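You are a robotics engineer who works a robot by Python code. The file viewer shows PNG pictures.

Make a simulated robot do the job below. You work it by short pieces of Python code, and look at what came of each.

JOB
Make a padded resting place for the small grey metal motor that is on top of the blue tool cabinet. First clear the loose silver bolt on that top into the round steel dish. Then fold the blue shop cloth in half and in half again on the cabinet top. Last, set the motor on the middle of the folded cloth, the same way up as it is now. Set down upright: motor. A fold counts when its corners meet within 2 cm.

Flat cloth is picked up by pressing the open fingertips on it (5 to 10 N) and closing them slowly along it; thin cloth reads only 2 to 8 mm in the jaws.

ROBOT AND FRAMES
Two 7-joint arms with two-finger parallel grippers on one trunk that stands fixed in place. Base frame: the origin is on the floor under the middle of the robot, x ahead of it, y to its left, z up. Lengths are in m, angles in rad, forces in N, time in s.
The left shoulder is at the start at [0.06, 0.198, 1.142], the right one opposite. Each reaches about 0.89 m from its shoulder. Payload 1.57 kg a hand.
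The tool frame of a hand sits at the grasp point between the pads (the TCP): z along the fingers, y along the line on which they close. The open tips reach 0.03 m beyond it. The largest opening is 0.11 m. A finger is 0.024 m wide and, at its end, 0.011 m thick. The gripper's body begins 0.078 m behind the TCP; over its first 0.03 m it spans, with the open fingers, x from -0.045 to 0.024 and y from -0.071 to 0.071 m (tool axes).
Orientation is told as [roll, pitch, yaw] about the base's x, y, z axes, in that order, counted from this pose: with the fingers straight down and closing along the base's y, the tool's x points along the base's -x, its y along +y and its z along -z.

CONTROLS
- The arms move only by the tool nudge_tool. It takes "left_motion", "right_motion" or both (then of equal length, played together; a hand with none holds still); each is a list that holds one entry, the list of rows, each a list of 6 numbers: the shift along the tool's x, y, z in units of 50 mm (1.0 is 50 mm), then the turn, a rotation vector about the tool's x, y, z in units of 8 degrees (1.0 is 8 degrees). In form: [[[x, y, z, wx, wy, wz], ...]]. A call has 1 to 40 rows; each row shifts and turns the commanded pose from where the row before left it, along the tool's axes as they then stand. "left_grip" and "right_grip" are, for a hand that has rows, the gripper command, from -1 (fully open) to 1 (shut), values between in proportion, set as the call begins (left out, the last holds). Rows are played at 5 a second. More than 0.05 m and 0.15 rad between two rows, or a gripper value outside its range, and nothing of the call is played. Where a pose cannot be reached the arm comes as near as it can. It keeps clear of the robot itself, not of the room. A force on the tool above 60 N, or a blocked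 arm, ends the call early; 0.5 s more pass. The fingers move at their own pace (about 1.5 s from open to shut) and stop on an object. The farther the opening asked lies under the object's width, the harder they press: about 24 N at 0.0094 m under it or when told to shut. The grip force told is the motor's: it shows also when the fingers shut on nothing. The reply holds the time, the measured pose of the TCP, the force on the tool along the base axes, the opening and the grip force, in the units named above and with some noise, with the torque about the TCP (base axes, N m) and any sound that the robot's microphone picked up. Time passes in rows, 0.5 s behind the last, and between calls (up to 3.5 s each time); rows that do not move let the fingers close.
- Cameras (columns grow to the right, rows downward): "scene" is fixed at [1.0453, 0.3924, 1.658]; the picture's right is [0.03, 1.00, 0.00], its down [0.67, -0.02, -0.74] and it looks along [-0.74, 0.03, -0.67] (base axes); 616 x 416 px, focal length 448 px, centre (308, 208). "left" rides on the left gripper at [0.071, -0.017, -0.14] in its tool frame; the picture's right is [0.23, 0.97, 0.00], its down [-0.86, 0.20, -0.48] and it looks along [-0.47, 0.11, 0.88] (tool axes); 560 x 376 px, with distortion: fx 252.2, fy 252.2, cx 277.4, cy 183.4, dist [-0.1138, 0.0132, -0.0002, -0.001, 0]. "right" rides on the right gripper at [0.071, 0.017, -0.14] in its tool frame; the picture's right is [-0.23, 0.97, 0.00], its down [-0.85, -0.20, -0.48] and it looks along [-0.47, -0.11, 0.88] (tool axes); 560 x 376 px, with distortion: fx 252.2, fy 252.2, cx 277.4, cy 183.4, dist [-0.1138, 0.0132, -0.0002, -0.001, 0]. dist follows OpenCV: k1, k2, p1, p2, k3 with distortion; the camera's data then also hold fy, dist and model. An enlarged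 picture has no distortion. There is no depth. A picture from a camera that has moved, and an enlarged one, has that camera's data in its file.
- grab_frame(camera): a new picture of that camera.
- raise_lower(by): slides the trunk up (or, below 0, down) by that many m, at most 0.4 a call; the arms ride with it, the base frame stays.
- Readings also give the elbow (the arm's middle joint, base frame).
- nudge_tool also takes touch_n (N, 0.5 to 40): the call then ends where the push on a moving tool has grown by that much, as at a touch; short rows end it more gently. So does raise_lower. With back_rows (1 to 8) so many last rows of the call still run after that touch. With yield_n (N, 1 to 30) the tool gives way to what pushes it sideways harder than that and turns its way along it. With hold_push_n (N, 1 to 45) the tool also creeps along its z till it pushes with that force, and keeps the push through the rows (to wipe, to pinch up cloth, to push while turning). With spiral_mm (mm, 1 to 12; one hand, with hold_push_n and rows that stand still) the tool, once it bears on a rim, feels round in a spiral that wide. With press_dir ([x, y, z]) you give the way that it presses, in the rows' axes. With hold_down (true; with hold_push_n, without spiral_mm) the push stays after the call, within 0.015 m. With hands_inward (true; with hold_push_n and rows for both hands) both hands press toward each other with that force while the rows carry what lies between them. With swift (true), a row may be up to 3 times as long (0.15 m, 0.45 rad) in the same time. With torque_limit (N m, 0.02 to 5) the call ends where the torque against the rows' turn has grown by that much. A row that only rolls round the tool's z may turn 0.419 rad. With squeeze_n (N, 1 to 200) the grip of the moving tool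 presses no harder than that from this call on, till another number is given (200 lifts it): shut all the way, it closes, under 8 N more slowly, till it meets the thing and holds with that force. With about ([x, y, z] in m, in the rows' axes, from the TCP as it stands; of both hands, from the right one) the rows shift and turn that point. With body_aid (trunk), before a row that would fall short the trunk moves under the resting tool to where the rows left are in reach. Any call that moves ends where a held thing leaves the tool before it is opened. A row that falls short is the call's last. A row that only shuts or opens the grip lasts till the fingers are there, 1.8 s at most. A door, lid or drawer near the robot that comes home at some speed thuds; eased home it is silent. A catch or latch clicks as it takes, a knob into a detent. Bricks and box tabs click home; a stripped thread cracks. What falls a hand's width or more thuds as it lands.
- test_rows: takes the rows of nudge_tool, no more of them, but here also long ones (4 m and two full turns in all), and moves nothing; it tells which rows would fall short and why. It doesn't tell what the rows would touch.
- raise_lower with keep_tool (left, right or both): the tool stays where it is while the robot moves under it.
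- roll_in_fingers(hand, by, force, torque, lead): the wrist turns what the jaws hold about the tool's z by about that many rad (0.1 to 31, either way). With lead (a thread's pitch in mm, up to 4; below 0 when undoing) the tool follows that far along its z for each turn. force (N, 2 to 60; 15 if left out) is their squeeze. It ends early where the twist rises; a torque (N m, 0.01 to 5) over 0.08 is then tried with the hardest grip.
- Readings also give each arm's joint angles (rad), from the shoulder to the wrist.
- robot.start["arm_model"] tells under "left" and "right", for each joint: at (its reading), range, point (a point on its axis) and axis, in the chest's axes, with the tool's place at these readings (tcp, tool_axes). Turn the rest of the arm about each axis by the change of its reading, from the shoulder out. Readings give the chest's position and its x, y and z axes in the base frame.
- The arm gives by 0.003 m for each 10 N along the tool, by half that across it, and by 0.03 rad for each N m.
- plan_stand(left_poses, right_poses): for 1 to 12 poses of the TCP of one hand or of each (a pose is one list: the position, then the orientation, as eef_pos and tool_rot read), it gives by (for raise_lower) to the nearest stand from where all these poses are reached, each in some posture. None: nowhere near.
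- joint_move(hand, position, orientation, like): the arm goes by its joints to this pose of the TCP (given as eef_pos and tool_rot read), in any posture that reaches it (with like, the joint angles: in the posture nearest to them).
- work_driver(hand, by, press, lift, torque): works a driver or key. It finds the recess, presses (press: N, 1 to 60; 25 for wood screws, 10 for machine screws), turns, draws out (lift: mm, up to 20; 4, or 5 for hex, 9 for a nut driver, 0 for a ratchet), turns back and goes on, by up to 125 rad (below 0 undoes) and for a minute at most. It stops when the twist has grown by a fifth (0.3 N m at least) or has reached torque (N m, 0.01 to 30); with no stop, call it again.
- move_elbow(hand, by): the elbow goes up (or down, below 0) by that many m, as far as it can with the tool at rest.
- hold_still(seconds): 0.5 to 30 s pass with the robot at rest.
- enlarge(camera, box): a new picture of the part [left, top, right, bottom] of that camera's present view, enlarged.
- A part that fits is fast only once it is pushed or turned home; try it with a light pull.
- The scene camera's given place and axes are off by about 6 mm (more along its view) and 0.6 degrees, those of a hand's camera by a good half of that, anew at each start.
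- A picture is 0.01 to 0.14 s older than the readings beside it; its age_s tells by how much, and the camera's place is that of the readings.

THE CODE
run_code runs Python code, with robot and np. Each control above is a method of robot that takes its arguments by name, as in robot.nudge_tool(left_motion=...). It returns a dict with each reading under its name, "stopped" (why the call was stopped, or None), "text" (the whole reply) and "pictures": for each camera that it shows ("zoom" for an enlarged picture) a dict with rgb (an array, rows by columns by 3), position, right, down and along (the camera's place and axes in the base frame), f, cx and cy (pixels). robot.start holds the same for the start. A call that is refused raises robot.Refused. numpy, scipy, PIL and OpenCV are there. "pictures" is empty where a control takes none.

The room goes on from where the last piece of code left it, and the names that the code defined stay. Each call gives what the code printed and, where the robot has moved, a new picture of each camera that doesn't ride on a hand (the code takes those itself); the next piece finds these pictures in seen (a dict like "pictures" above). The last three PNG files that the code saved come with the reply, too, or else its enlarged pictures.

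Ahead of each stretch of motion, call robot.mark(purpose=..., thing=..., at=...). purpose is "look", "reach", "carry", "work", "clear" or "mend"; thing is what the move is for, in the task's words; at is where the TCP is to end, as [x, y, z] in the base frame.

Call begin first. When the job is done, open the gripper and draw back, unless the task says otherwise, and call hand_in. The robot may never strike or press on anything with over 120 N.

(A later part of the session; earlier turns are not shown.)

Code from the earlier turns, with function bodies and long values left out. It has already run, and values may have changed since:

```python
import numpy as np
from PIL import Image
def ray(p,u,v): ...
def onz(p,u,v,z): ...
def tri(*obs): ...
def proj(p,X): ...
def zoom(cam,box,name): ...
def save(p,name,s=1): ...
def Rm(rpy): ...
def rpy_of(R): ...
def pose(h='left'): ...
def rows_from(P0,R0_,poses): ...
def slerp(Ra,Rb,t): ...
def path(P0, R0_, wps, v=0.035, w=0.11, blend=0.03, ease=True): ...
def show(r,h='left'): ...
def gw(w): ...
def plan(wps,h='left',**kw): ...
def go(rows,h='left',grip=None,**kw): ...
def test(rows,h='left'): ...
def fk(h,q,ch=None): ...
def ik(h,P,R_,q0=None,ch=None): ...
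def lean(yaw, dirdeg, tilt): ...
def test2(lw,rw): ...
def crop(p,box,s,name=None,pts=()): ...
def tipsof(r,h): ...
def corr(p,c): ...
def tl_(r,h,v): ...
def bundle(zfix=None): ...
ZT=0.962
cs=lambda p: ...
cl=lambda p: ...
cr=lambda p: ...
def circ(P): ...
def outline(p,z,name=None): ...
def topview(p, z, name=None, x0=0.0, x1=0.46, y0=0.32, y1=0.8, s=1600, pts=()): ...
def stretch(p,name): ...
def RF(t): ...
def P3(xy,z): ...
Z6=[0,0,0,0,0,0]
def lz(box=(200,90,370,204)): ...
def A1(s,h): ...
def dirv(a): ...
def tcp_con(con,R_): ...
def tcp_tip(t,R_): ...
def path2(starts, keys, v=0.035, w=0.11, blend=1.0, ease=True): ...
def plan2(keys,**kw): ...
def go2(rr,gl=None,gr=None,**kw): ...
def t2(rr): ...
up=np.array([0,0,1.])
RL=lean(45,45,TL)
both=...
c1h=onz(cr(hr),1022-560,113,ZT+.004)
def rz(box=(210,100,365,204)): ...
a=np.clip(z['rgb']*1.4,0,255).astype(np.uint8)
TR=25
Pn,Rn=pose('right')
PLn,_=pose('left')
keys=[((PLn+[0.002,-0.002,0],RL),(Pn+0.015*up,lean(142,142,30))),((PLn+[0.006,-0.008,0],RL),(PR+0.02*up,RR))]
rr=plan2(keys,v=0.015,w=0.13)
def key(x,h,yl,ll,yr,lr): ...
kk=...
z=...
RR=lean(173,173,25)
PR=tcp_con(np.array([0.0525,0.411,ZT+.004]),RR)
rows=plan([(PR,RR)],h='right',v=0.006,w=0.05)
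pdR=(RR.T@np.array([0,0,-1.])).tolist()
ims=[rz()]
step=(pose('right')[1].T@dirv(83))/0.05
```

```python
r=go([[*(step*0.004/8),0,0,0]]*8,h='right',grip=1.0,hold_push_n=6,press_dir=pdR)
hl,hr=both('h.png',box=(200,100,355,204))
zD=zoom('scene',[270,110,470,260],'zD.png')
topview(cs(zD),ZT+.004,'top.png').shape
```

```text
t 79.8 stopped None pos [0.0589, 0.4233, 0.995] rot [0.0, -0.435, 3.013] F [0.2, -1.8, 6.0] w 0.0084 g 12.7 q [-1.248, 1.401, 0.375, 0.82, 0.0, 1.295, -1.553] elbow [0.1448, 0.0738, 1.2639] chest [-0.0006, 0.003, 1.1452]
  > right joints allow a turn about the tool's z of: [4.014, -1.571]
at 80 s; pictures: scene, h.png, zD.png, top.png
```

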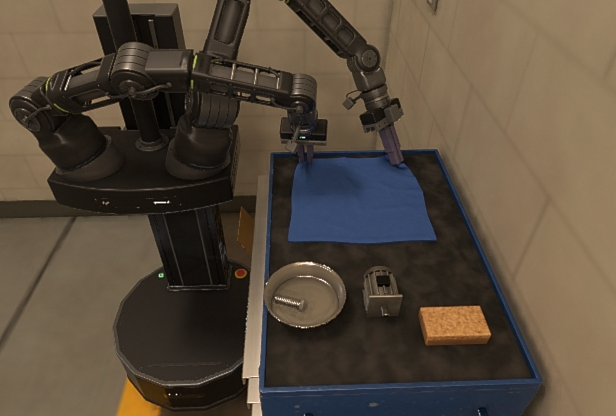

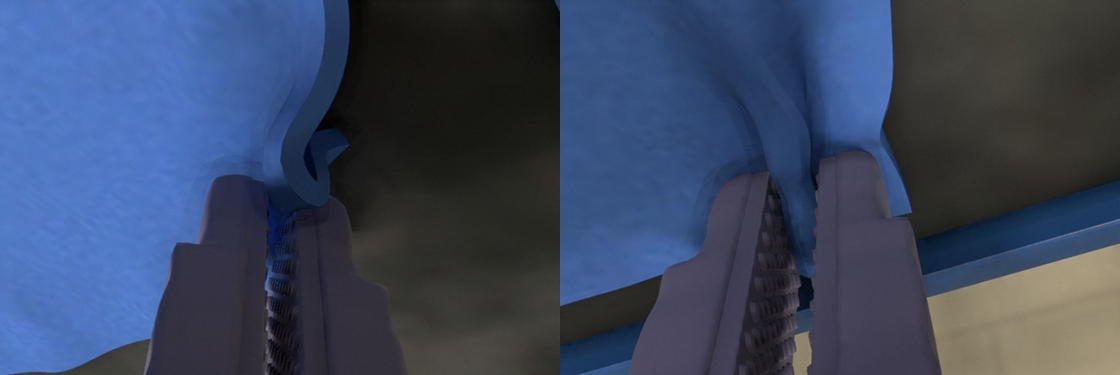

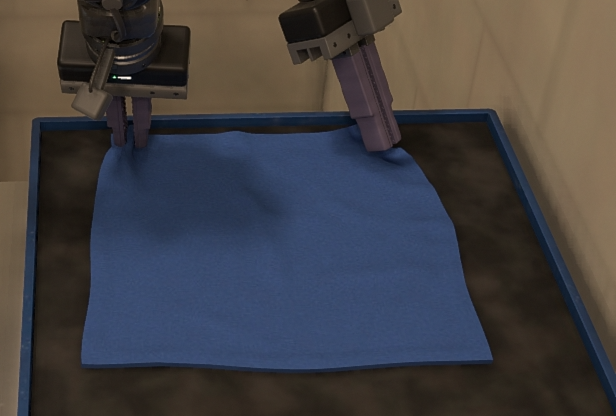

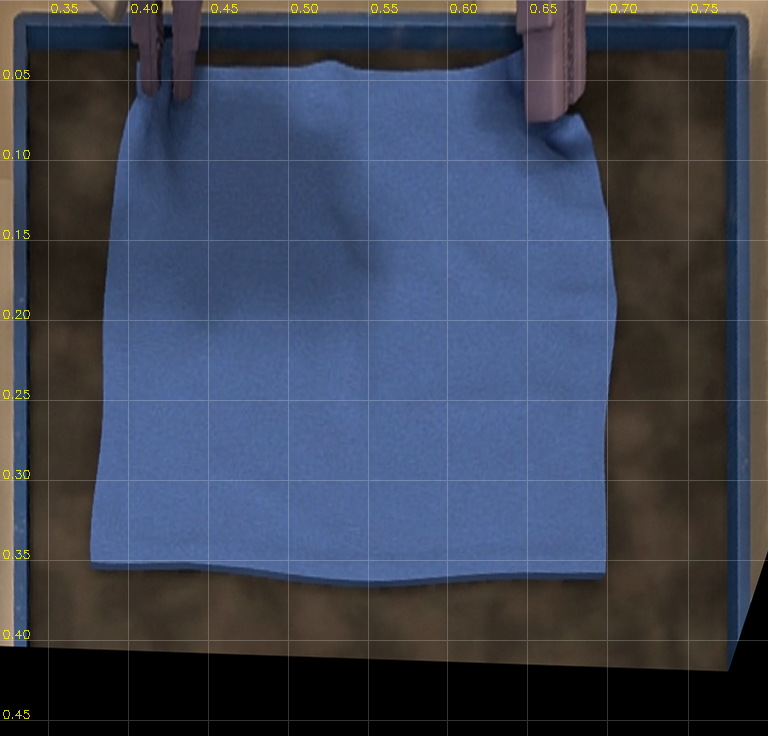

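```python
c4=onz(cs(zD),81,363,ZT+.004);c3=onz(cs(zD),493,360,ZT+.004);print(c4,c3)
def conpt(h):
    P,R_=pose(h);return P+0.029*R_[:,2]+0.010*R_[:,0]
cL,cR=conpt('left'),conpt('right');print(cL,cR)
tL=c3+[-0.031,-0.030,0];tR=c4+[-0.015,0.048,0]
arc=[(-0.80,0.40),(-0.44,0.71),(0,0.85),(0.42,0.68),(0.72,0.40),(0.88,0.22)]
oL=[(55,55,24),(72,72,17),(90,90,12),(108,108,14),(123,123,18),(131,131,22)]
oR=[(150,150,30),(122,125,35),(95,102,38),(68,85,38),(45,76,38),(32,72,38)]
keys=[]
for (xi,hh),a,b in zip(arc,oL,oR):
    f=(xi+1)/2;Ra,Rb_=lean(*a),lean(*b)
    pl=cL*(1-f)+tL*f;pl[2]=ZT+0.004+hh*0.131;pr=cR*(1-f)+tR*f;pr[2]=ZT+0.004+hh*0.143
    print(pl.round(3),pr.round(3),np.linalg.norm(pl-pr).round(3))
    keys.append(((tcp_con(pl,Ra),Ra),(tcp_con(pr,Rb_),Rb_)))
rr=plan2(keys,v=0.018,w=0.10,blend=1.2)
if t2(rr):
    robot.mark(purpose='work',thing='blue shop cloth, first fold',at=keys[-1][0][0].tolist())
    r=go2(rr)
    hl,hr=both('h.png',box=(90,10,470,265))
    zD=zoom('scene',[270,130,470,265],'zD.png')
```

```text
[0.34980383 0.37590468 0.966     ] [0.35777402 0.69794503 0.966     ]
[0.07932317 0.65566758 0.97547617] [0.05577383 0.42370423 0.96448666]
[0.104 0.657 1.018] [0.084 0.424 1.023] 0.234
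[0.149 0.659 1.059] [0.134 0.424 1.068] 0.236
[0.203 0.662 1.077] [0.195 0.424 1.088] 0.238
[0.255 0.664 1.055] [0.254 0.424 1.063] 0.241
[0.292 0.666 1.018] [0.296 0.424 1.023] 0.242
[0.312 0.667 0.995] [0.318 0.424 0.997] 0.243
27 every row is in reach
t 86.3 stopped None pos [0.3123, 0.6663, 1.0248] rot [-0.004, -0.38, 2.285] F [0.8, -0.8, 0.9] w 0.0039 g 24.6 q [0.658, 0.295, -0.208, 1.529, -0.628, 1.077, 1.719] elbow [0.1542, 0.3721, 1.3861] chest [0.0018, 0.0024, 1.1439]
  > left joints allow a turn about the tool's z of: [4.887, -1.396]
  > right joints allow a turn about the tool's z of: [2.967, -4.363]
R pos [0.3188, 0.4105, 1.0227] rot [0.467, -0.495, 0.442] F [0.2, 0.6, -0.3] w 0.0047 g 23.6 q [-1.333, 0.972, -0.267, 1.532, 0.433, 0.335, 0.232] elbow [0.1342, 0.0019, 1.3709]
at 86 s; pictures: scene, h.png, zD.png
```

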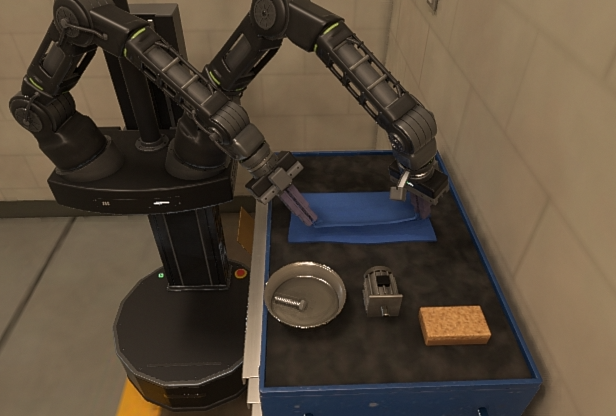

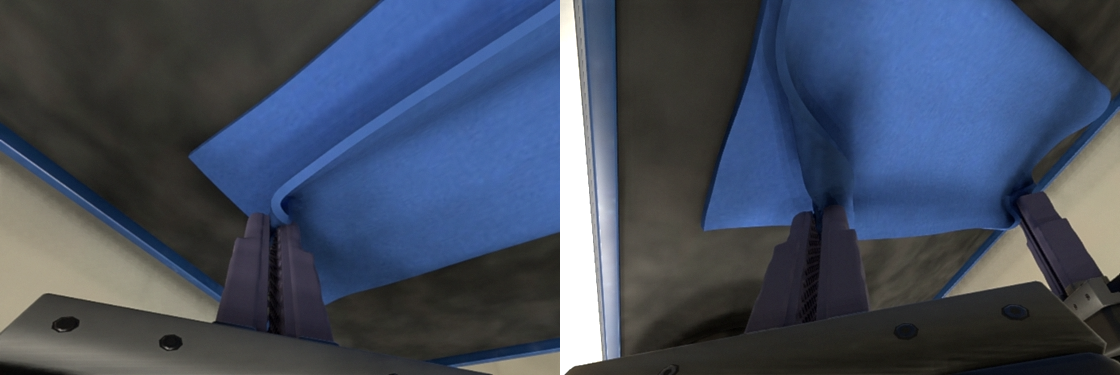

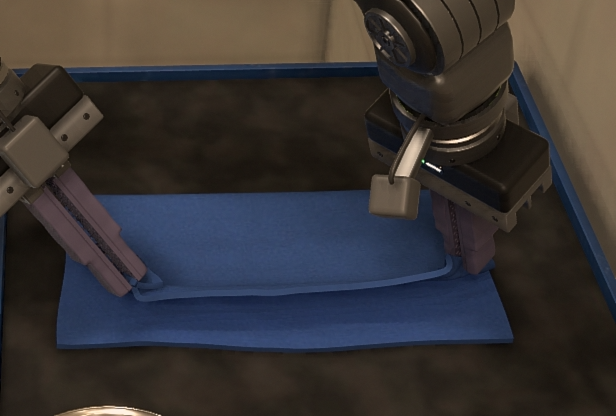

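```python
c4=onz(cs(zD),57,343,ZT+.004);c3=onz(cs(zD),513,339,ZT+.004);print(c4,c3)
print('hand views',onz(cr(hr),703-560,229,ZT+.004),onz(cl(hl),190,156,ZT+.004))
print(conpt('left'),conpt('right'))
for h in (0.02,0.03,0.04):
    print(h,'edge scene',[onz(cs(zD),*uv,ZT+h).round(3) for uv in ((170,293),(300,289),(420,274))],'left cam',[onz(cl(hl),*uv,ZT+h).round(3) for uv in ((540,18),(420,98),(320,162))])
print('fold',[onz(cs(zD),*uv,ZT+.016).round(3) for uv in ((110,195),(360,191))])
z=zoom('right',[200,40,400,174],'hr.png');z=zoom('left',[200,70,400,204],'hl.png')
z=zoom('scene',[280,185,380,252],'zs.png')
```

```text
[0.35122549 0.37674247 0.966     ] [0.3584949  0.69749105 0.966     ]
hand views [0.35263698 0.37022966 0.966     ] [0.35791127 0.69911241 0.966     ]
[0.3114248  0.66748671 0.99415974] [0.31637997 0.42379897 0.9951631 ]
0.02 edge scene [array([0.32 , 0.458, 0.982]), array([0.319, 0.551, 0.982]), array([0.306, 0.64 , 0.982])] left cam [array([0.329, 0.541, 0.982]), array([0.325, 0.583, 0.982]), array([0.322, 0.634, 0.982])]
0.03 edge scene [array([0.33 , 0.457, 0.992]), array([0.33 , 0.549, 0.992]), array([0.317, 0.636, 0.992])] left cam [array([0.334, 0.544, 0.992]), array([0.331, 0.584, 0.992]), array([0.328, 0.631, 0.992])]
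0.04 edge scene [array([0.341, 0.456, 1.002]), array([0.34 , 0.546, 1.002]), array([0.328, 0.633, 1.002])] left cam [array([0.339, 0.547, 1.002]), array([0.336, 0.584, 1.002]), array([0.333, 0.628, 1.002])]
fold [array([0.203, 0.419, 0.978]), array([0.205, 0.614, 0.978])]
at 86 s; pictures: hr.png, hl.png, zs.png
```

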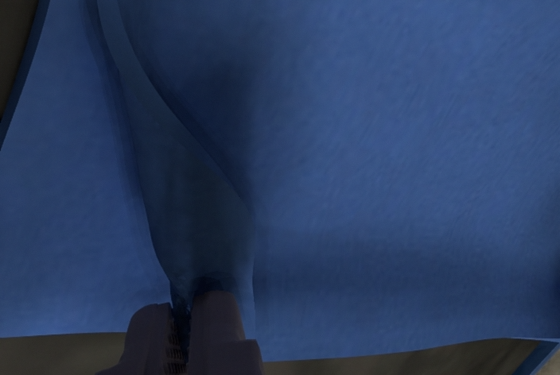

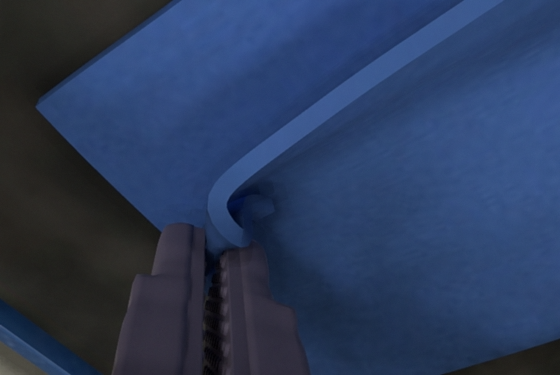

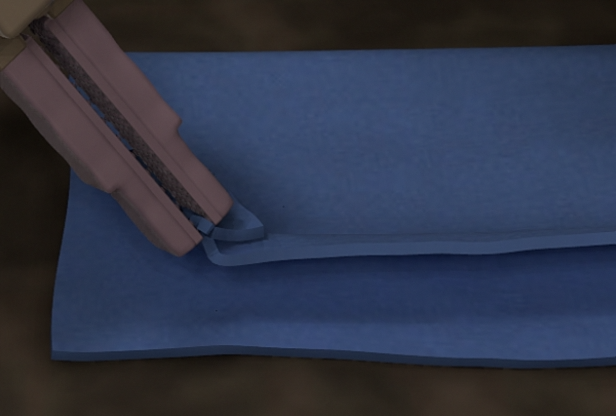

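```python
Ra=lean(135,135,25);Rb_=lean(25,68,36)
pl=np.array([0.322,0.6685,ZT+0.015]);pr=np.array([0.331,0.4235,ZT+0.019])
rr=plan2([((tcp_con(pl,Ra),Ra),(tcp_con(pr,Rb_),Rb_))],v=0.007,w=0.05)
robot.mark(purpose='work',thing='blue shop cloth, first fold',at=tcp_con(pl,Ra).tolist())
r=go2(rr)
hl,hr=both('h.png',box=(90,10,470,265))
zD=zoom('scene',[270,130,470,265],'zD.png')
print('fold',[onz(cs(zD),*uv,ZT+.012).round(3) for uv in ((110,195),(360,191))])
topview(cs(zD),ZT+.008,'top.png',x0=0.12,x1=0.42).shape
```

```text
t 87.8 stopped None pos [0.3247, 0.6672, 1.0078] rot [0.001, -0.442, 2.359] F [0.1, -0.6, -0.1] w 0.0039 g 23.6 q [0.653, 0.379, -0.18, 1.477, -0.693, 1.121, 1.864] elbow [0.1723, 0.382, 1.3687] chest [0.0024, 0.0022, 1.1434]
  > left joints allow a turn about the tool's z of: [4.887, -1.222]
  > right joints allow a turn about the tool's z of: [2.967, -4.363]
R pos [0.3341, 0.4099, 1.01] rot [0.461, -0.445, 0.325] F [-0.7, 1.2, 0.5] w 0.0047 g 23.9 q [-1.398, 1.04, -0.375, 1.473, 0.499, 0.391, 0.34] elbow [0.1217, 0.0166, 1.3586]
fold [array([0.198, 0.419, 0.974]), array([0.2  , 0.615, 0.974])]
at 88 s; pictures: scene, h.png, zD.png, top.png
```

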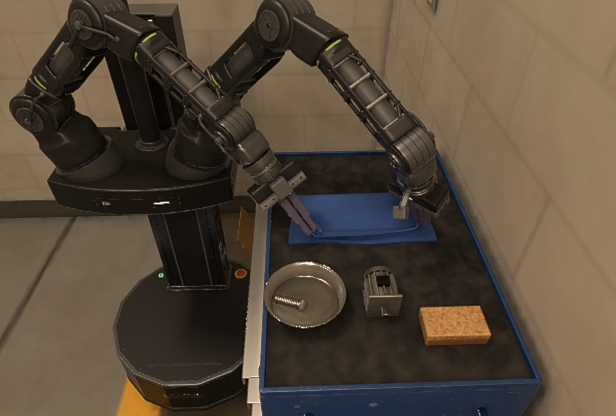

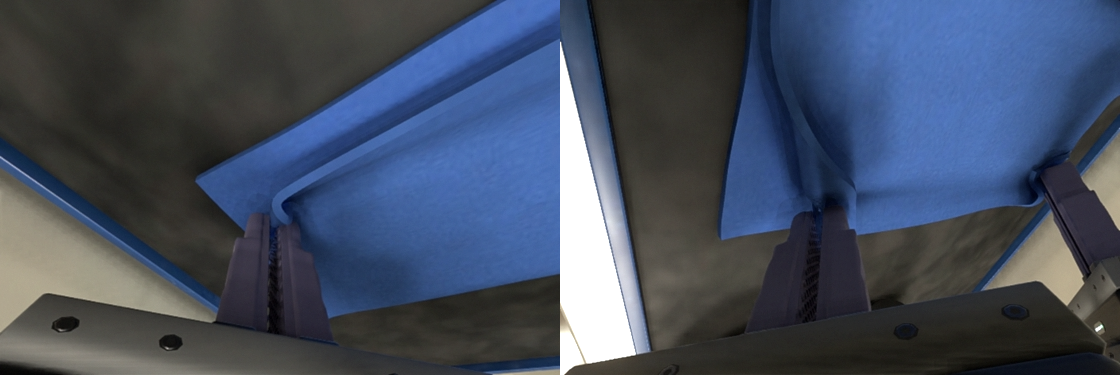

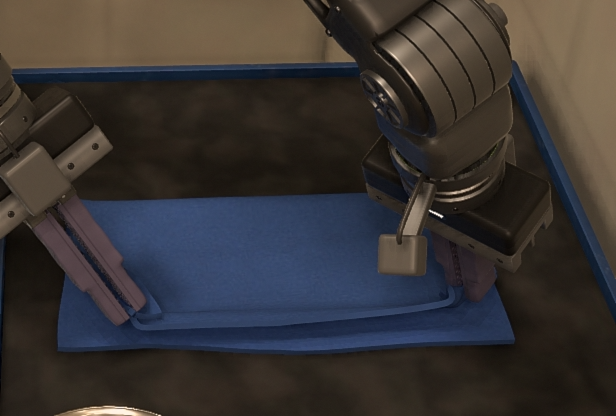

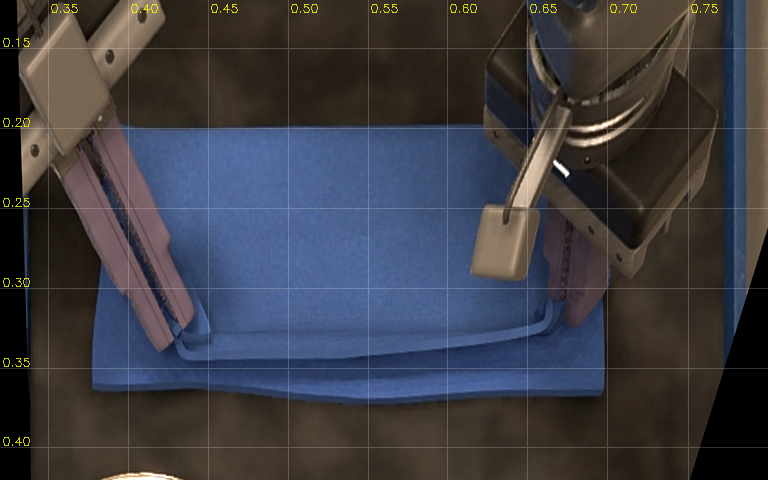

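```python
Pl,Rl=pose('left');Pr,Rr=pose('right')
robot.mark(purpose='clear',thing='blue shop cloth',at=(Pl+0.06*up).tolist())
ll=[(Pl+np.array([0.0,0,dz]),Rl) for dz in (0,0.001,0.003,0.008,0.018,0.032,0.046,0.056,0.06)]
rl=[(Pr+np.array([0.0,-0.25*dz,dz]),Rr) for dz in (0,0.002,0.005,0.010,0.02,0.034,0.048,0.058,0.062)]
r=go2((rows_from(Pl,Rl,ll),rows_from(Pr,Rr,rl)),gl=gw(0.035),gr=gw(0.035))
hl,hr=both('h.png',box=(90,0,470,255))
zD=zoom('scene',[270,150,470,285],'zD.png')
topview(cs(zD),ZT+.006,'top.png',x0=0.12,x1=0.42).shape
```

```text
t 90.7 stopped None pos [0.3256, 0.6669, 1.069] rot [0.001, -0.44, 2.359] F [-0.8, 0.3, 0.0] w 0.0349 g 0.1 q [0.621, 0.309, -0.176, 1.401, -0.672, 1.253, 1.791] elbow [0.16, 0.3703, 1.3823] chest [0.0024, 0.0021, 1.1434]
  > left joints allow a turn about the tool's z of: [4.887, -1.222]
  > right joints allow a turn about the tool's z of: [1.571, -4.363]
R pos [0.3338, 0.3951, 1.0714] rot [0.459, -0.444, 0.324] F [-0.8, -0.5, 0.2] w 0.0347 g 0.2 q [-1.44, 0.922, -0.436, 1.489, 0.454, 0.506, 0.379] elbow [0.1089, -0.009, 1.3847]
at 91 s; pictures: scene, h.png, zD.png, top.png
```

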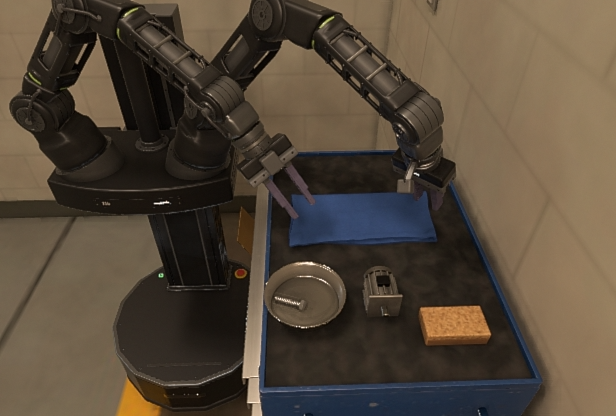

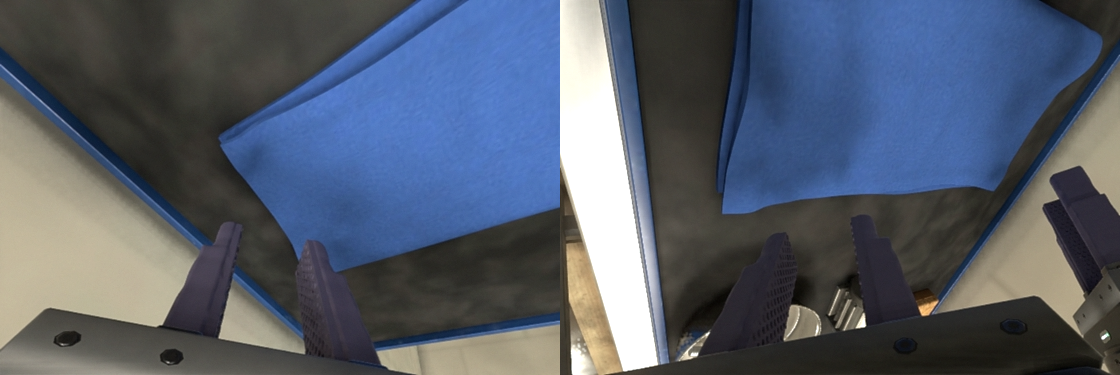

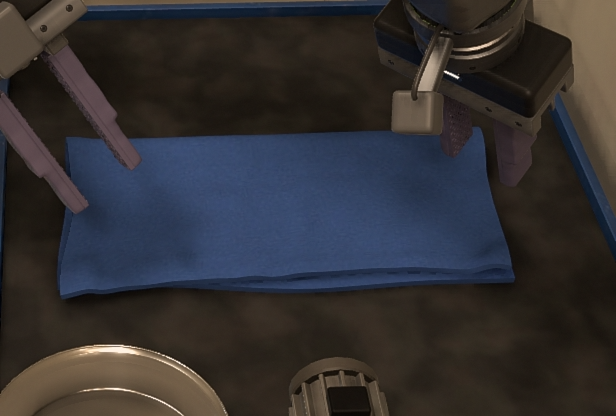

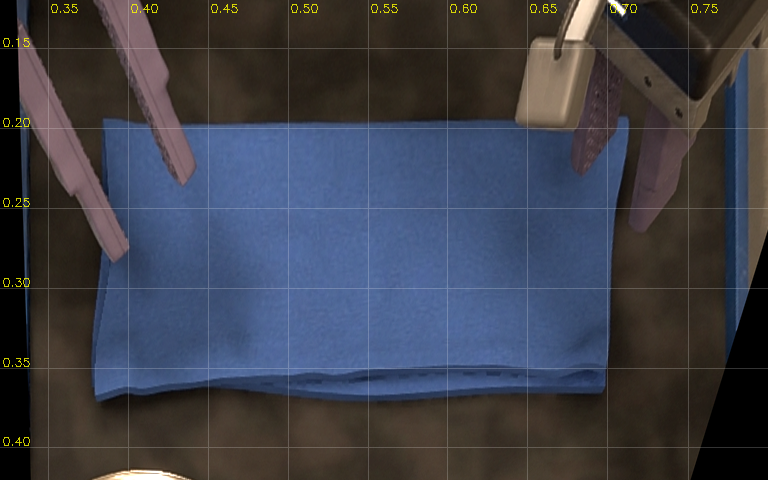

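```python
za=zoom('right',[150,70,290,164],'a.png');zb_=zoom('left',[190,50,330,144],'b.png')
zc=zoom('scene',[275,205,378,274],'c.png');zd_=zoom('scene',[370,205,473,274],'d.png')
Image.fromarray(np.hstack([za['rgb'],zb_['rgb']])).save('ab.png');Image.fromarray(np.hstack([zc['rgb'],zd_['rgb']])).save('cd.png')
Rf=robot.grab_frame(camera='right')['pictures']['right'];Lf=robot.grab_frame(camera='left')['pictures']['left']
Image.fromarray(np.vstack([topview(cr(Rf),ZT+.006,None,x0=0.15,x1=0.40,s=2000),topview(cl(Lf),ZT+.006,None,x0=0.15,x1=0.40,s=2000)])).save('top.png')
```

```text
at 91 s; pictures: ab.png, cd.png, top.png
```

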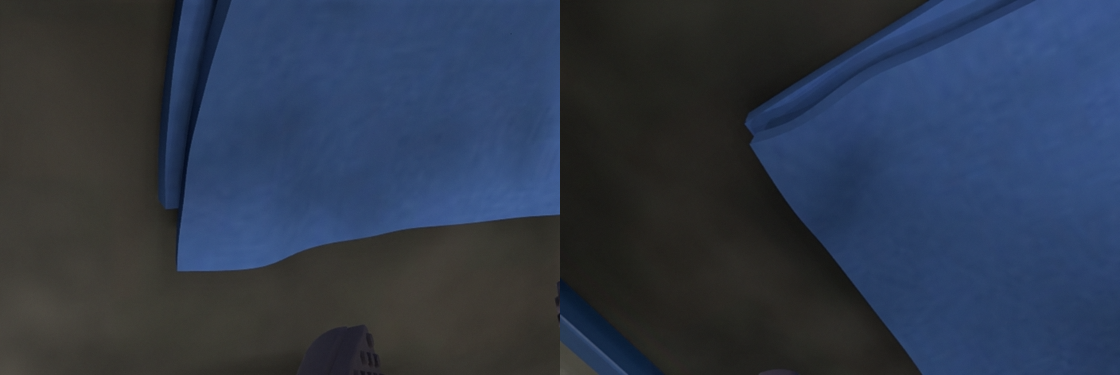

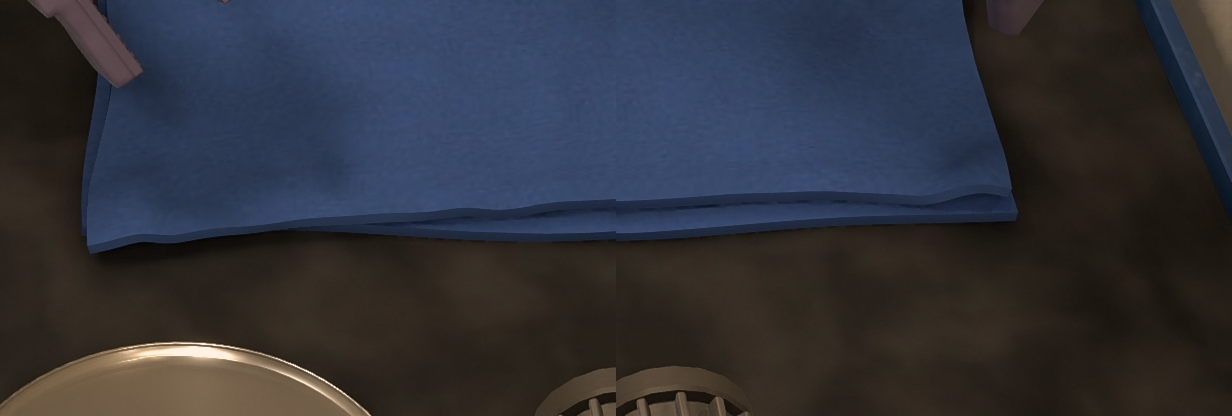

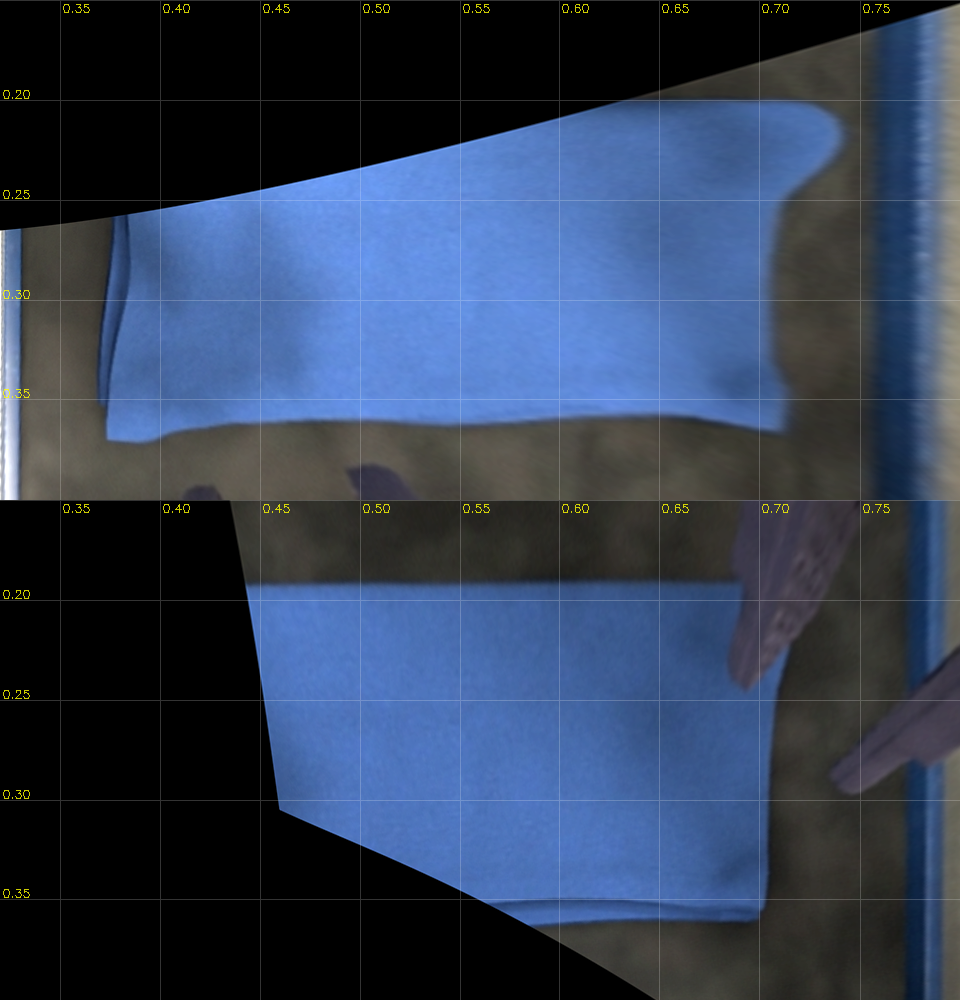

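```python
print('c1',tri((cr(za),177,271),(cs(zc),87,246)))
print('c4',onz(cr(za),166,208,ZT+.004),'c1 same cam',onz(cr(za),177,271,ZT+.009))
print('c2',tri((cl(zb_),750-560,145),(cs(zd_),1011-616,188)),'c3',tri((cl(zb_),745-560,123),(cs(zd_),1017-616,212)))
print('c3',onz(cl(zb_),185,123,ZT+.004),'c2',onz(cl(zb_),190,145,ZT+.011))
ze=zoom('right',[400,0,560,140],'e.png')
for h in (0.008,0.015,0.02,0.025):print(h,onz(cr(hr),1101-560,42,ZT+h).round(3),onz(cs(zD),480,128,ZT+h).round(3),onz(cs(zD),67,138,ZT+h).round(3))
```

```text
c1 (array([0.36869095, 0.37606237, 0.96881163]), [0.0030297787684505613, 0.0030297787684504516])
c4 [0.35341734 0.37078862 0.966     ] c1 same cam [0.36738649 0.37227593 0.971     ]
c2 (array([0.35819086, 0.69480833, 0.97815317]), [0.0007484417280463494, 0.0007484417280461365]) c3 (array([0.35852968, 0.69915496, 0.96609015]), [0.0007054351308585005, 0.0007054351308586681])
c3 [0.35826192 0.70000237 0.966     ] c2 [0.35603406 0.69860315 0.973     ]
0.008 [0.204 0.722 0.97 ] [0.197 0.711 0.97 ] [0.198 0.385 0.97 ]
0.015 [0.205 0.707 0.977] [0.205 0.708 0.977] [0.206 0.385 0.977]
0.02 [0.206 0.697 0.982] [0.211 0.706 0.982] [0.212 0.385 0.982]
0.025 [0.207 0.686 0.987] [0.217 0.704 0.987] [0.218 0.385 0.987]
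at 91 s; pictures: e.png
```

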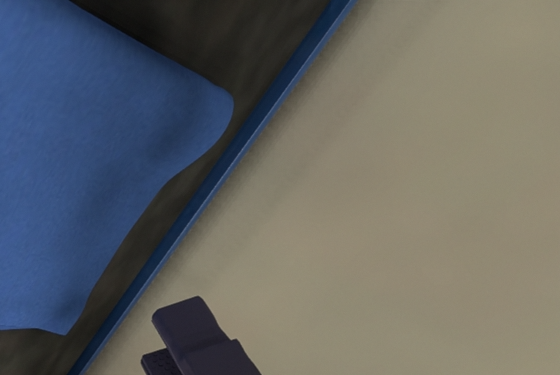

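```python
XG=0.285;YE=0.7015
R2=lean(181,0,0)
con2=np.array([XG,YE-0.008-0.026,ZT+0.008]);P2=con2-0.03*R2[:,2];print(P2)
Pr,Rr=pose('right');Pl,Rl=pose('left')
Rrest=(np.array([0.40,0.0,1.17]),lean(0,0,0))
keys=[((0.5*(Pl+P2+0.03*up)+0.005*up,slerp(Rl,R2,.5)),(np.array([0.37,0.22,1.14]),slerp(Rr,Rrest[1],.5))),((P2+0.03*up,R2),Rrest)]
rr=plan2(keys,v=0.04,w=0.12);t2(rr)
for tl in (30,38,45):
    kk=[k[0] for k in keys]+[(P2,R2)]
    for y,h,t_ in ((0.62,0.07,8),(0.55,0.09,18),(0.48,0.06,tl-5),(0.445,0.02,tl)):
        Rk=lean(181,90,t_);kk.append((tcp_tip((XG,y,ZT+h),Rk),Rk))
    print(tl);test2(kk,[k[1] for k in keys]+[Rrest]*5)
```

```text
[0.285  0.6675 1.    ]
13 every row is in reach
30
every row is in reach
38
left hand would fall short: row 7 (row 7: joint 4, 7 at its end (1 is at the shoulder); short by 0.019 m and 0.035 rad; the last pose is in reach with the trunk moved by -0.25 m; with body_aid the robot looks for a place from which the rows are in reach)
45
left hand would fall short: row 7 (row 7: joint 4, 7 at its end (1 is at the shoulder); short by 0.043 m and 0.07 rad; the last pose is in reach with the trunk moved by -0.25 m; with body_aid the robot looks for a place from which the rows are in reach)
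at 91 s; pictures: scene
```

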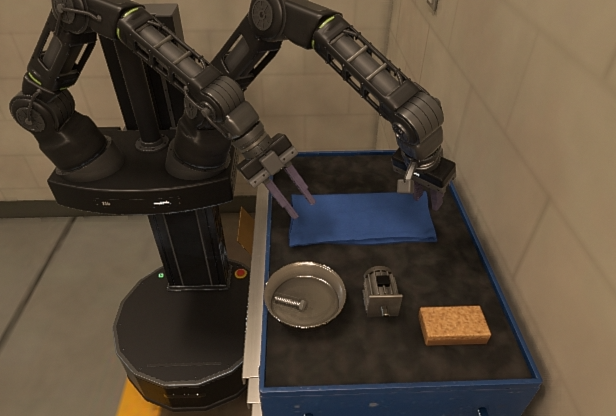

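```python
robot.mark(purpose='reach',thing='blue shop cloth, middle of the wall-side edge',at=P2.tolist())
r=go2(rr,gl=gw(0.052))
Lf=robot.grab_frame(camera='left')['pictures']['left'];save(Lf,'l.png',2)
topview(cl(Lf),ZT+.008,'top.png',x0=0.15,x1=0.40,y0=0.55,y1=0.80,s=3000,pts=[(XG,YE-0.008),(XG,YE-0.060)]).shape
```

```text
t 93.8 stopped None pos [0.2841, 0.6681, 1.0293] rot [0.001, 0.0, -3.122] F [0.3, 0.9, -0.3] w 0.0519 g 0.2 q [0.859, 0.274, -0.25, 1.426, -0.103, 1.138, 2.1] elbow [0.1283, 0.3849, 1.38] chest [0.0018, 0.002, 1.1442]
  > left joints allow a turn about the tool's z of: [5.236, -0.873]
  > right joints allow a turn about the tool's z of: [2.793, -3.665]
R pos [0.4009, 0.001, 1.1699] rot [0.001, 0.001, 0.011] F [0.0, 0.1, -0.7] w 0.0347 g 0.0 q [-1.428, 0.398, -0.922, 1.716, 0.014, 1.354, 0.504] elbow [0.108, -0.1671, 1.4473]
at 94 s; pictures: scene, l.png, top.png
```

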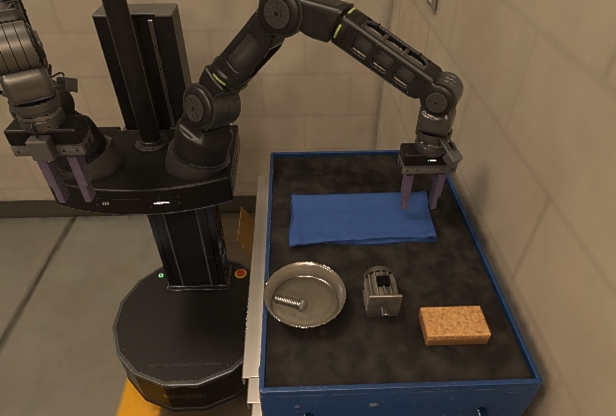

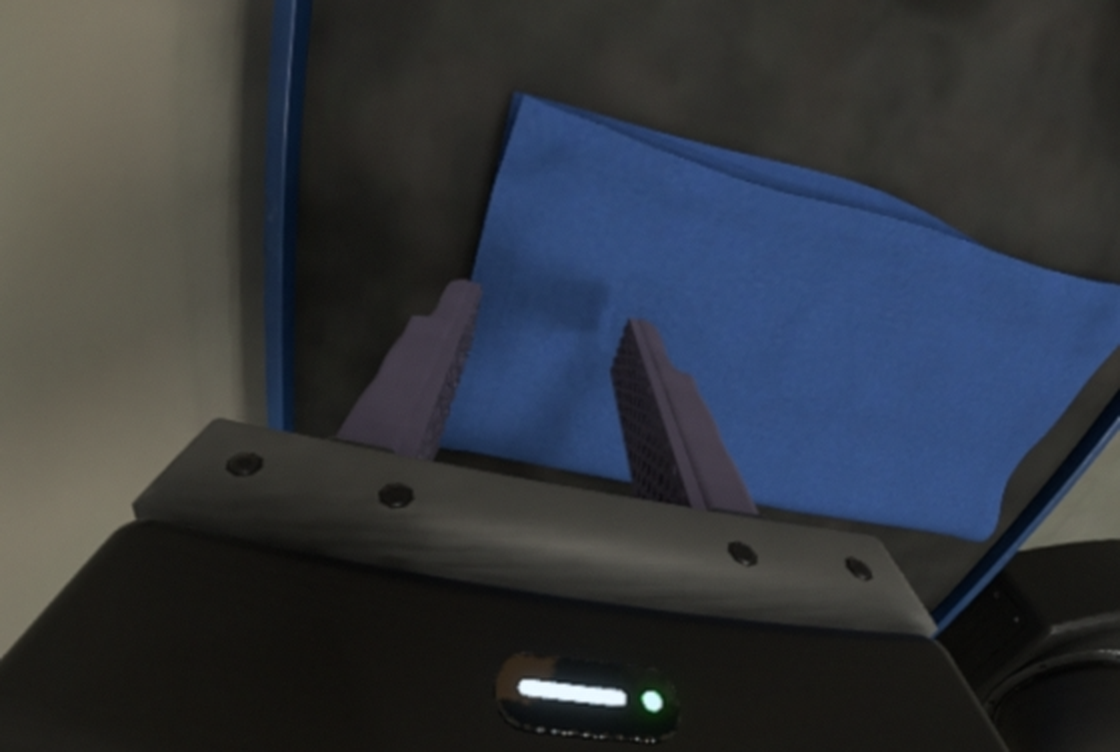

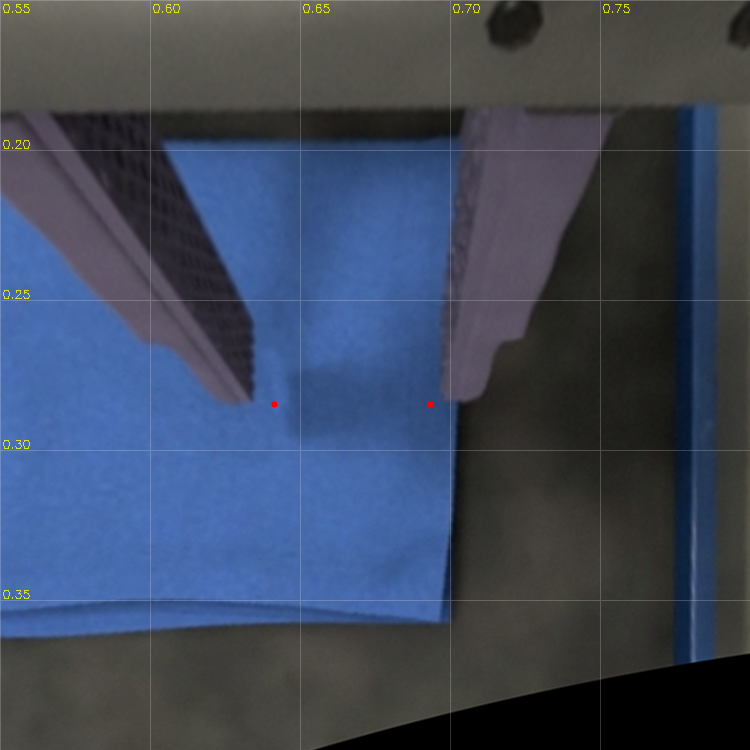

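```python
P2=np.array([XG,0.667,1.0])
robot.mark(purpose='reach',thing='blue shop cloth, middle of the wall-side edge',at=P2.tolist())
r=go(plan([(P2+0.001*up,R2)],v=0.008))
r=go([Z6]*4,hold_push_n=8)
def lz2(box=(200,30,400,190)):
    return np.clip(robot.enlarge(camera='left',box=list(box))['pictures']['zoom']['rgb']*1.3,0,255).astype(np.uint8)
def sz(box=(365,180,465,250)):
    return np.clip(robot.enlarge(camera='scene',box=list(box))['pictures']['zoom']['rgb']*1.4,0,255).astype(np.uint8)
a0=lz2();b0=sz()
step=(pose()[1].T@dirv(-89))/0.05
r=go([[*(step*0.010/8),0,0,0]]*8,grip=gw(0.032),hold_push_n=8)
Image.fromarray(np.hstack([a0,lz2()])).save('l.png');Image.fromarray(np.hstack([b0,sz()])).save('s.png')
```

```text
t 95.4 stopped None pos [0.2848, 0.6666, 1.0011] rot [-0.001, -0.002, -3.122] F [1.2, -0.5, 0.6] w 0.0519 g 0.1 q [0.864, 0.307, -0.255, 1.466, -0.094, 1.068, 2.096] elbow [0.1348, 0.3883, 1.3743] chest [0.0019, 0.0021, 1.1442]
  > left joints allow a turn about the tool's z of: [5.236, -1.047]
t 96.6 stopped None pos [0.2852, 0.6672, 0.9954] rot [-0.001, 0.0, -3.124] F [0.6, 0.0, 8.0] w 0.0518 g 0.0 q [0.866, 0.316, -0.255, 1.466, -0.091, 1.058, 2.094] elbow [0.1374, 0.3935, 1.3726] chest [0.0009, 0.0006, 1.1449]
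  > left joints allow a turn about the tool's z of: [5.236, -1.047]
t 98.5 stopped None pos [0.2844, 0.6578, 0.9951] rot [-0.004, 0.002, -3.124] F [0.4, 3.1, 8.3] w 0.0322 g 0.0 q [0.852, 0.291, -0.257, 1.51, -0.099, 1.035, 2.11] elbow [0.1331, 0.3888, 1.3803] chest [0.0009, 0.0008, 1.1449]
  > left joints allow a turn about the tool's z of: [5.236, -1.571]
at 99 s; pictures: scene, l.png, s.png
```

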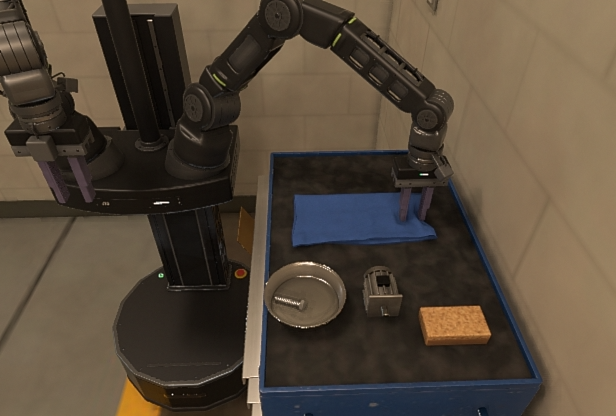

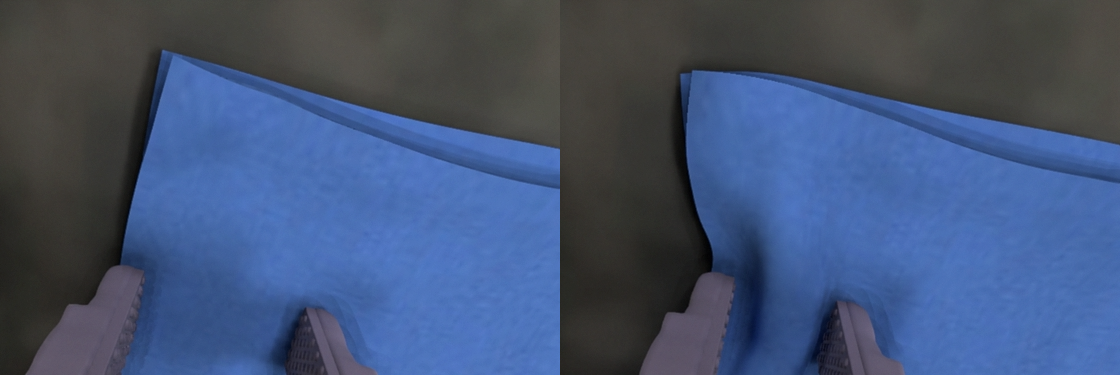

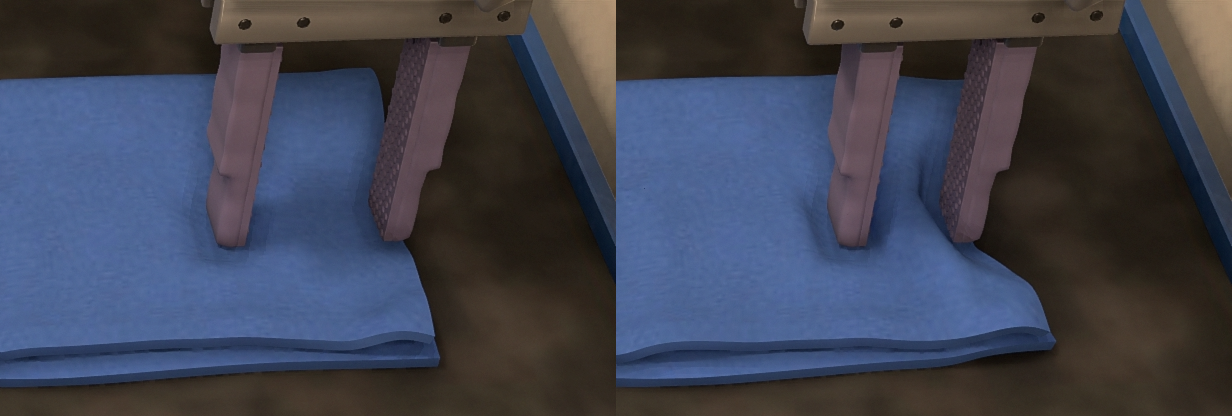

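```python
r=go([[*(step*0.008/8),0,0,0]]*8,grip=1.0,hold_push_n=7)
Image.fromarray(np.hstack([lz2()])).save('l.png');Image.fromarray(np.hstack([sz()])).save('s.png')
zD=zoom('scene',[270,150,470,285],'zD.png')
topview(cs(zD),ZT+.006,'top.png',x0=0.12,x1=0.42).shape
```

```text
t 100.4 stopped None pos [0.2855, 0.6499, 0.9962] rot [-0.008, 0.001, -3.126] F [0.1, 1.4, 6.0] w 0.0094 g 23.1 q [0.834, 0.265, -0.258, 1.552, -0.117, 1.018, 2.129] elbow [0.1295, 0.3859, 1.3809] chest [0.0009, 0.0009, 1.1448]
  > left joints allow a turn about the tool's z of: [5.236, -0.873]
at 100 s; pictures: scene, s.png, zD.png, top.png
```

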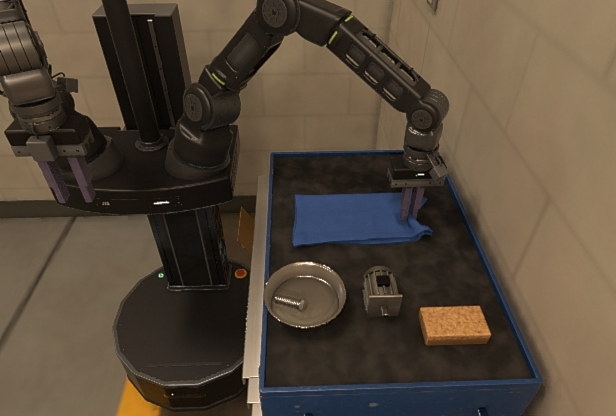

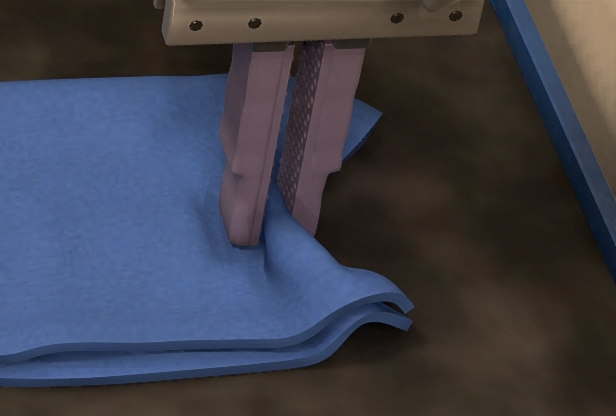

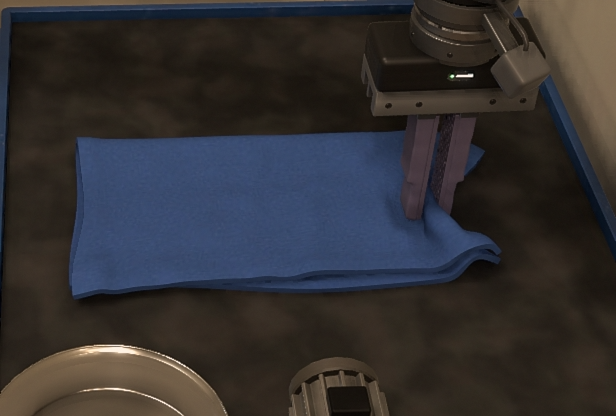

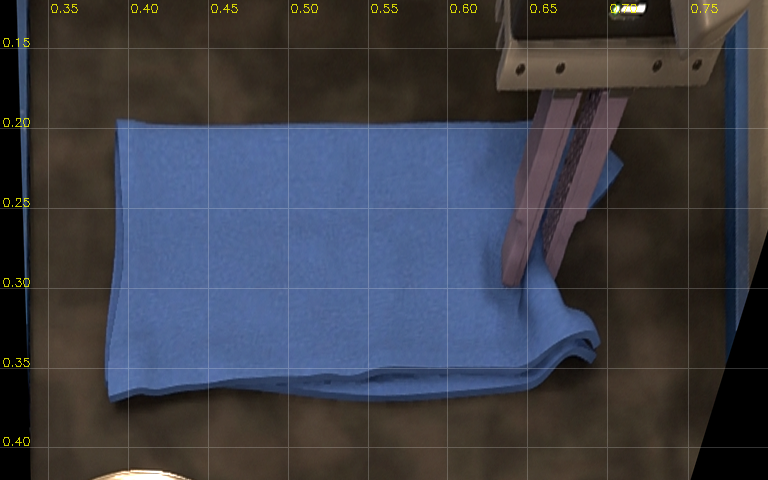

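```python
y0=0.650;yT=0.450
def K2(xi,h,t_,x=None):
    f=(xi+1)/2;Rk=lean(181,90,t_);return (tcp_tip((XG+0.002*f if x is None else x,y0*(1-f)+yT*f,ZT+h),Rk),Rk)
wps=[K2(-0.85,0.05,6),K2(-0.48,0.085,14),K2(0,0.10,22),K2(0.42,0.082,28),K2(0.70,0.058,30)]
rows=plan(wps,v=0.015,w=0.08,blend=0.02);t=test(rows)
if 'every row' in t['text']:
    robot.mark(purpose='work',thing='blue shop cloth, second fold',at=K2(1,0.025,30)[0].tolist())
    r=go(rows)
    Lf=robot.grab_frame(camera='left')['pictures']['left'];save(Lf,'l.png',2)
    zD=zoom('scene',[270,160,420,262],'zD.png')
```

```text
every row is in reach
t 104.7 stopped None pos [0.2866, 0.4637, 1.0435] rot [-0.511, 0.004, -3.129] F [0.2, -0.4, -0.2] w 0.0093 g 23.6 q [1.452, -0.503, 0.859, 2.433, -0.581, 0.625, 2.998] elbow [0.0718, 0.1756, 1.4558] chest [0.0011, 0.0002, 1.1444]
  > left joints allow a turn about the tool's z of: [6.283, -1.396]
at 105 s; pictures: scene, l.png, zD.png
```

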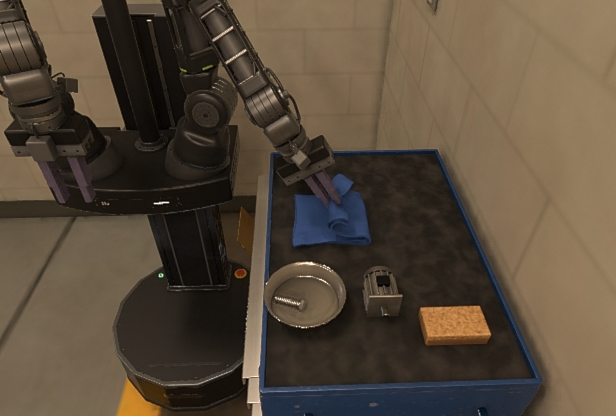

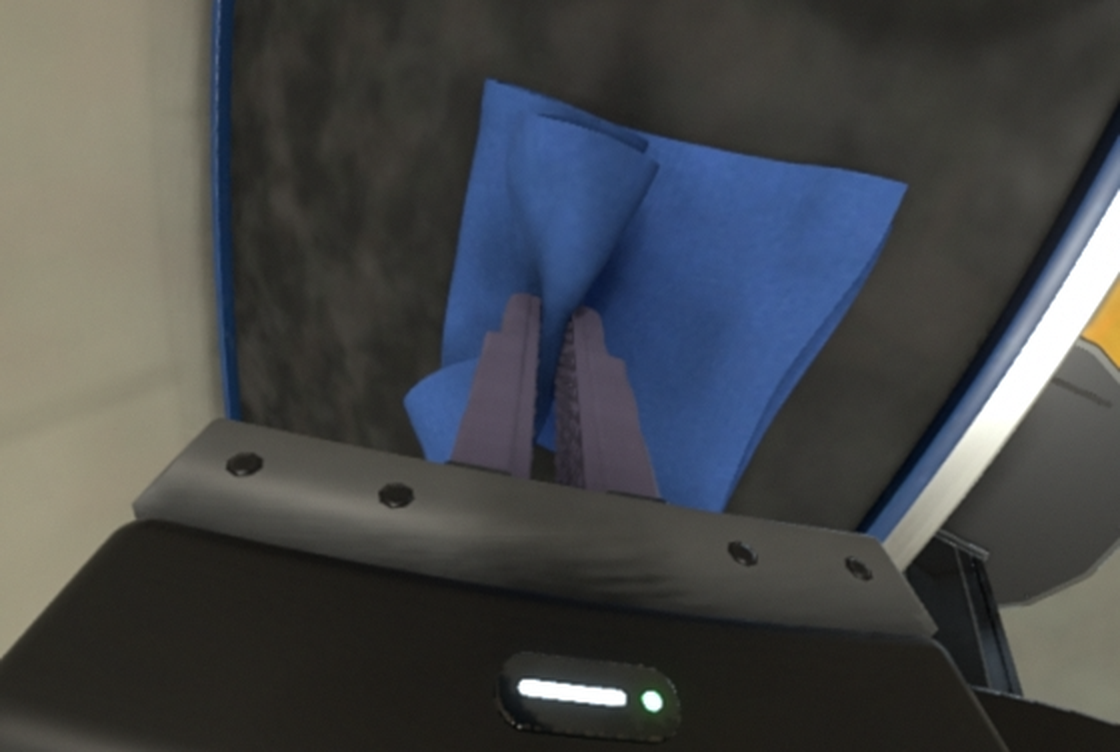

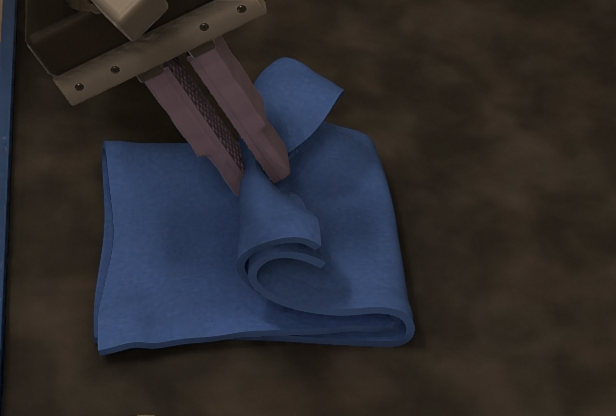

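```python
print('c1',onz(cs(zD),98,350,ZT+.008),'c4',onz(cs(zD),93,338,ZT+.004),'near crease end',onz(cs(zD),104,141,ZT+.015))
print('fold front',tri((cs(zD),414,328),(cl(Lf),486/2,80/2)),onz(cs(zD),414,328,ZT+.012),'fold back',onz(cs(zD),379,157,ZT+.015))
print('c1 hand',onz(cl(Lf),907/2,185/2,ZT+.008))
print('curl tips',tri((cs(zD),321,246),(cl(Lf),535/2,113/2)),'curl apex',tri((cs(zD),238,262),(cl(Lf),658/2,163/2)))
for tl in (30,34,38):
    for yT_ in (0.452,):
        Rk=lean(181,90,tl);print(tl);test(plan([(tcp_tip((0.287,yT_,ZT+0.03),Rk),Rk)],v=0.008,w=0.04))
```

```text
c1 [0.36890772 0.38744181 0.97      ] c4 [0.35611904 0.38483759 0.966     ] near crease end [0.20551822 0.39270378 0.977     ]
fold front (array([0.36274086, 0.55432703, 0.97551586]), [0.0014117547674601177, 0.001411754767460228]) [0.36254766 0.55344784 0.974     ] fold back [0.22578852 0.55201853 0.977     ]
c1 hand [0.36843374 0.38649995 0.97      ]
curl tips (array([0.35513524, 0.50053312, 1.02557884]), [0.002140136369717295, 0.0021401363697171097]) curl apex (array([0.3512818 , 0.45974841, 1.01351574]), [0.0008519258344948121, 0.00085192583449483])
30
every row is in reach
34
every row is in reach
38
left hand would fall short: row 7 (row 7: joint 4, 7 at its end (1 is at the shoulder); short by 0.003 m and 0.017 rad; the last pose is in reach with the trunk moved by -0.05 m; with body_aid the robot looks for a place from which the rows are in reach)
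at 105 s; pictures: scene
```

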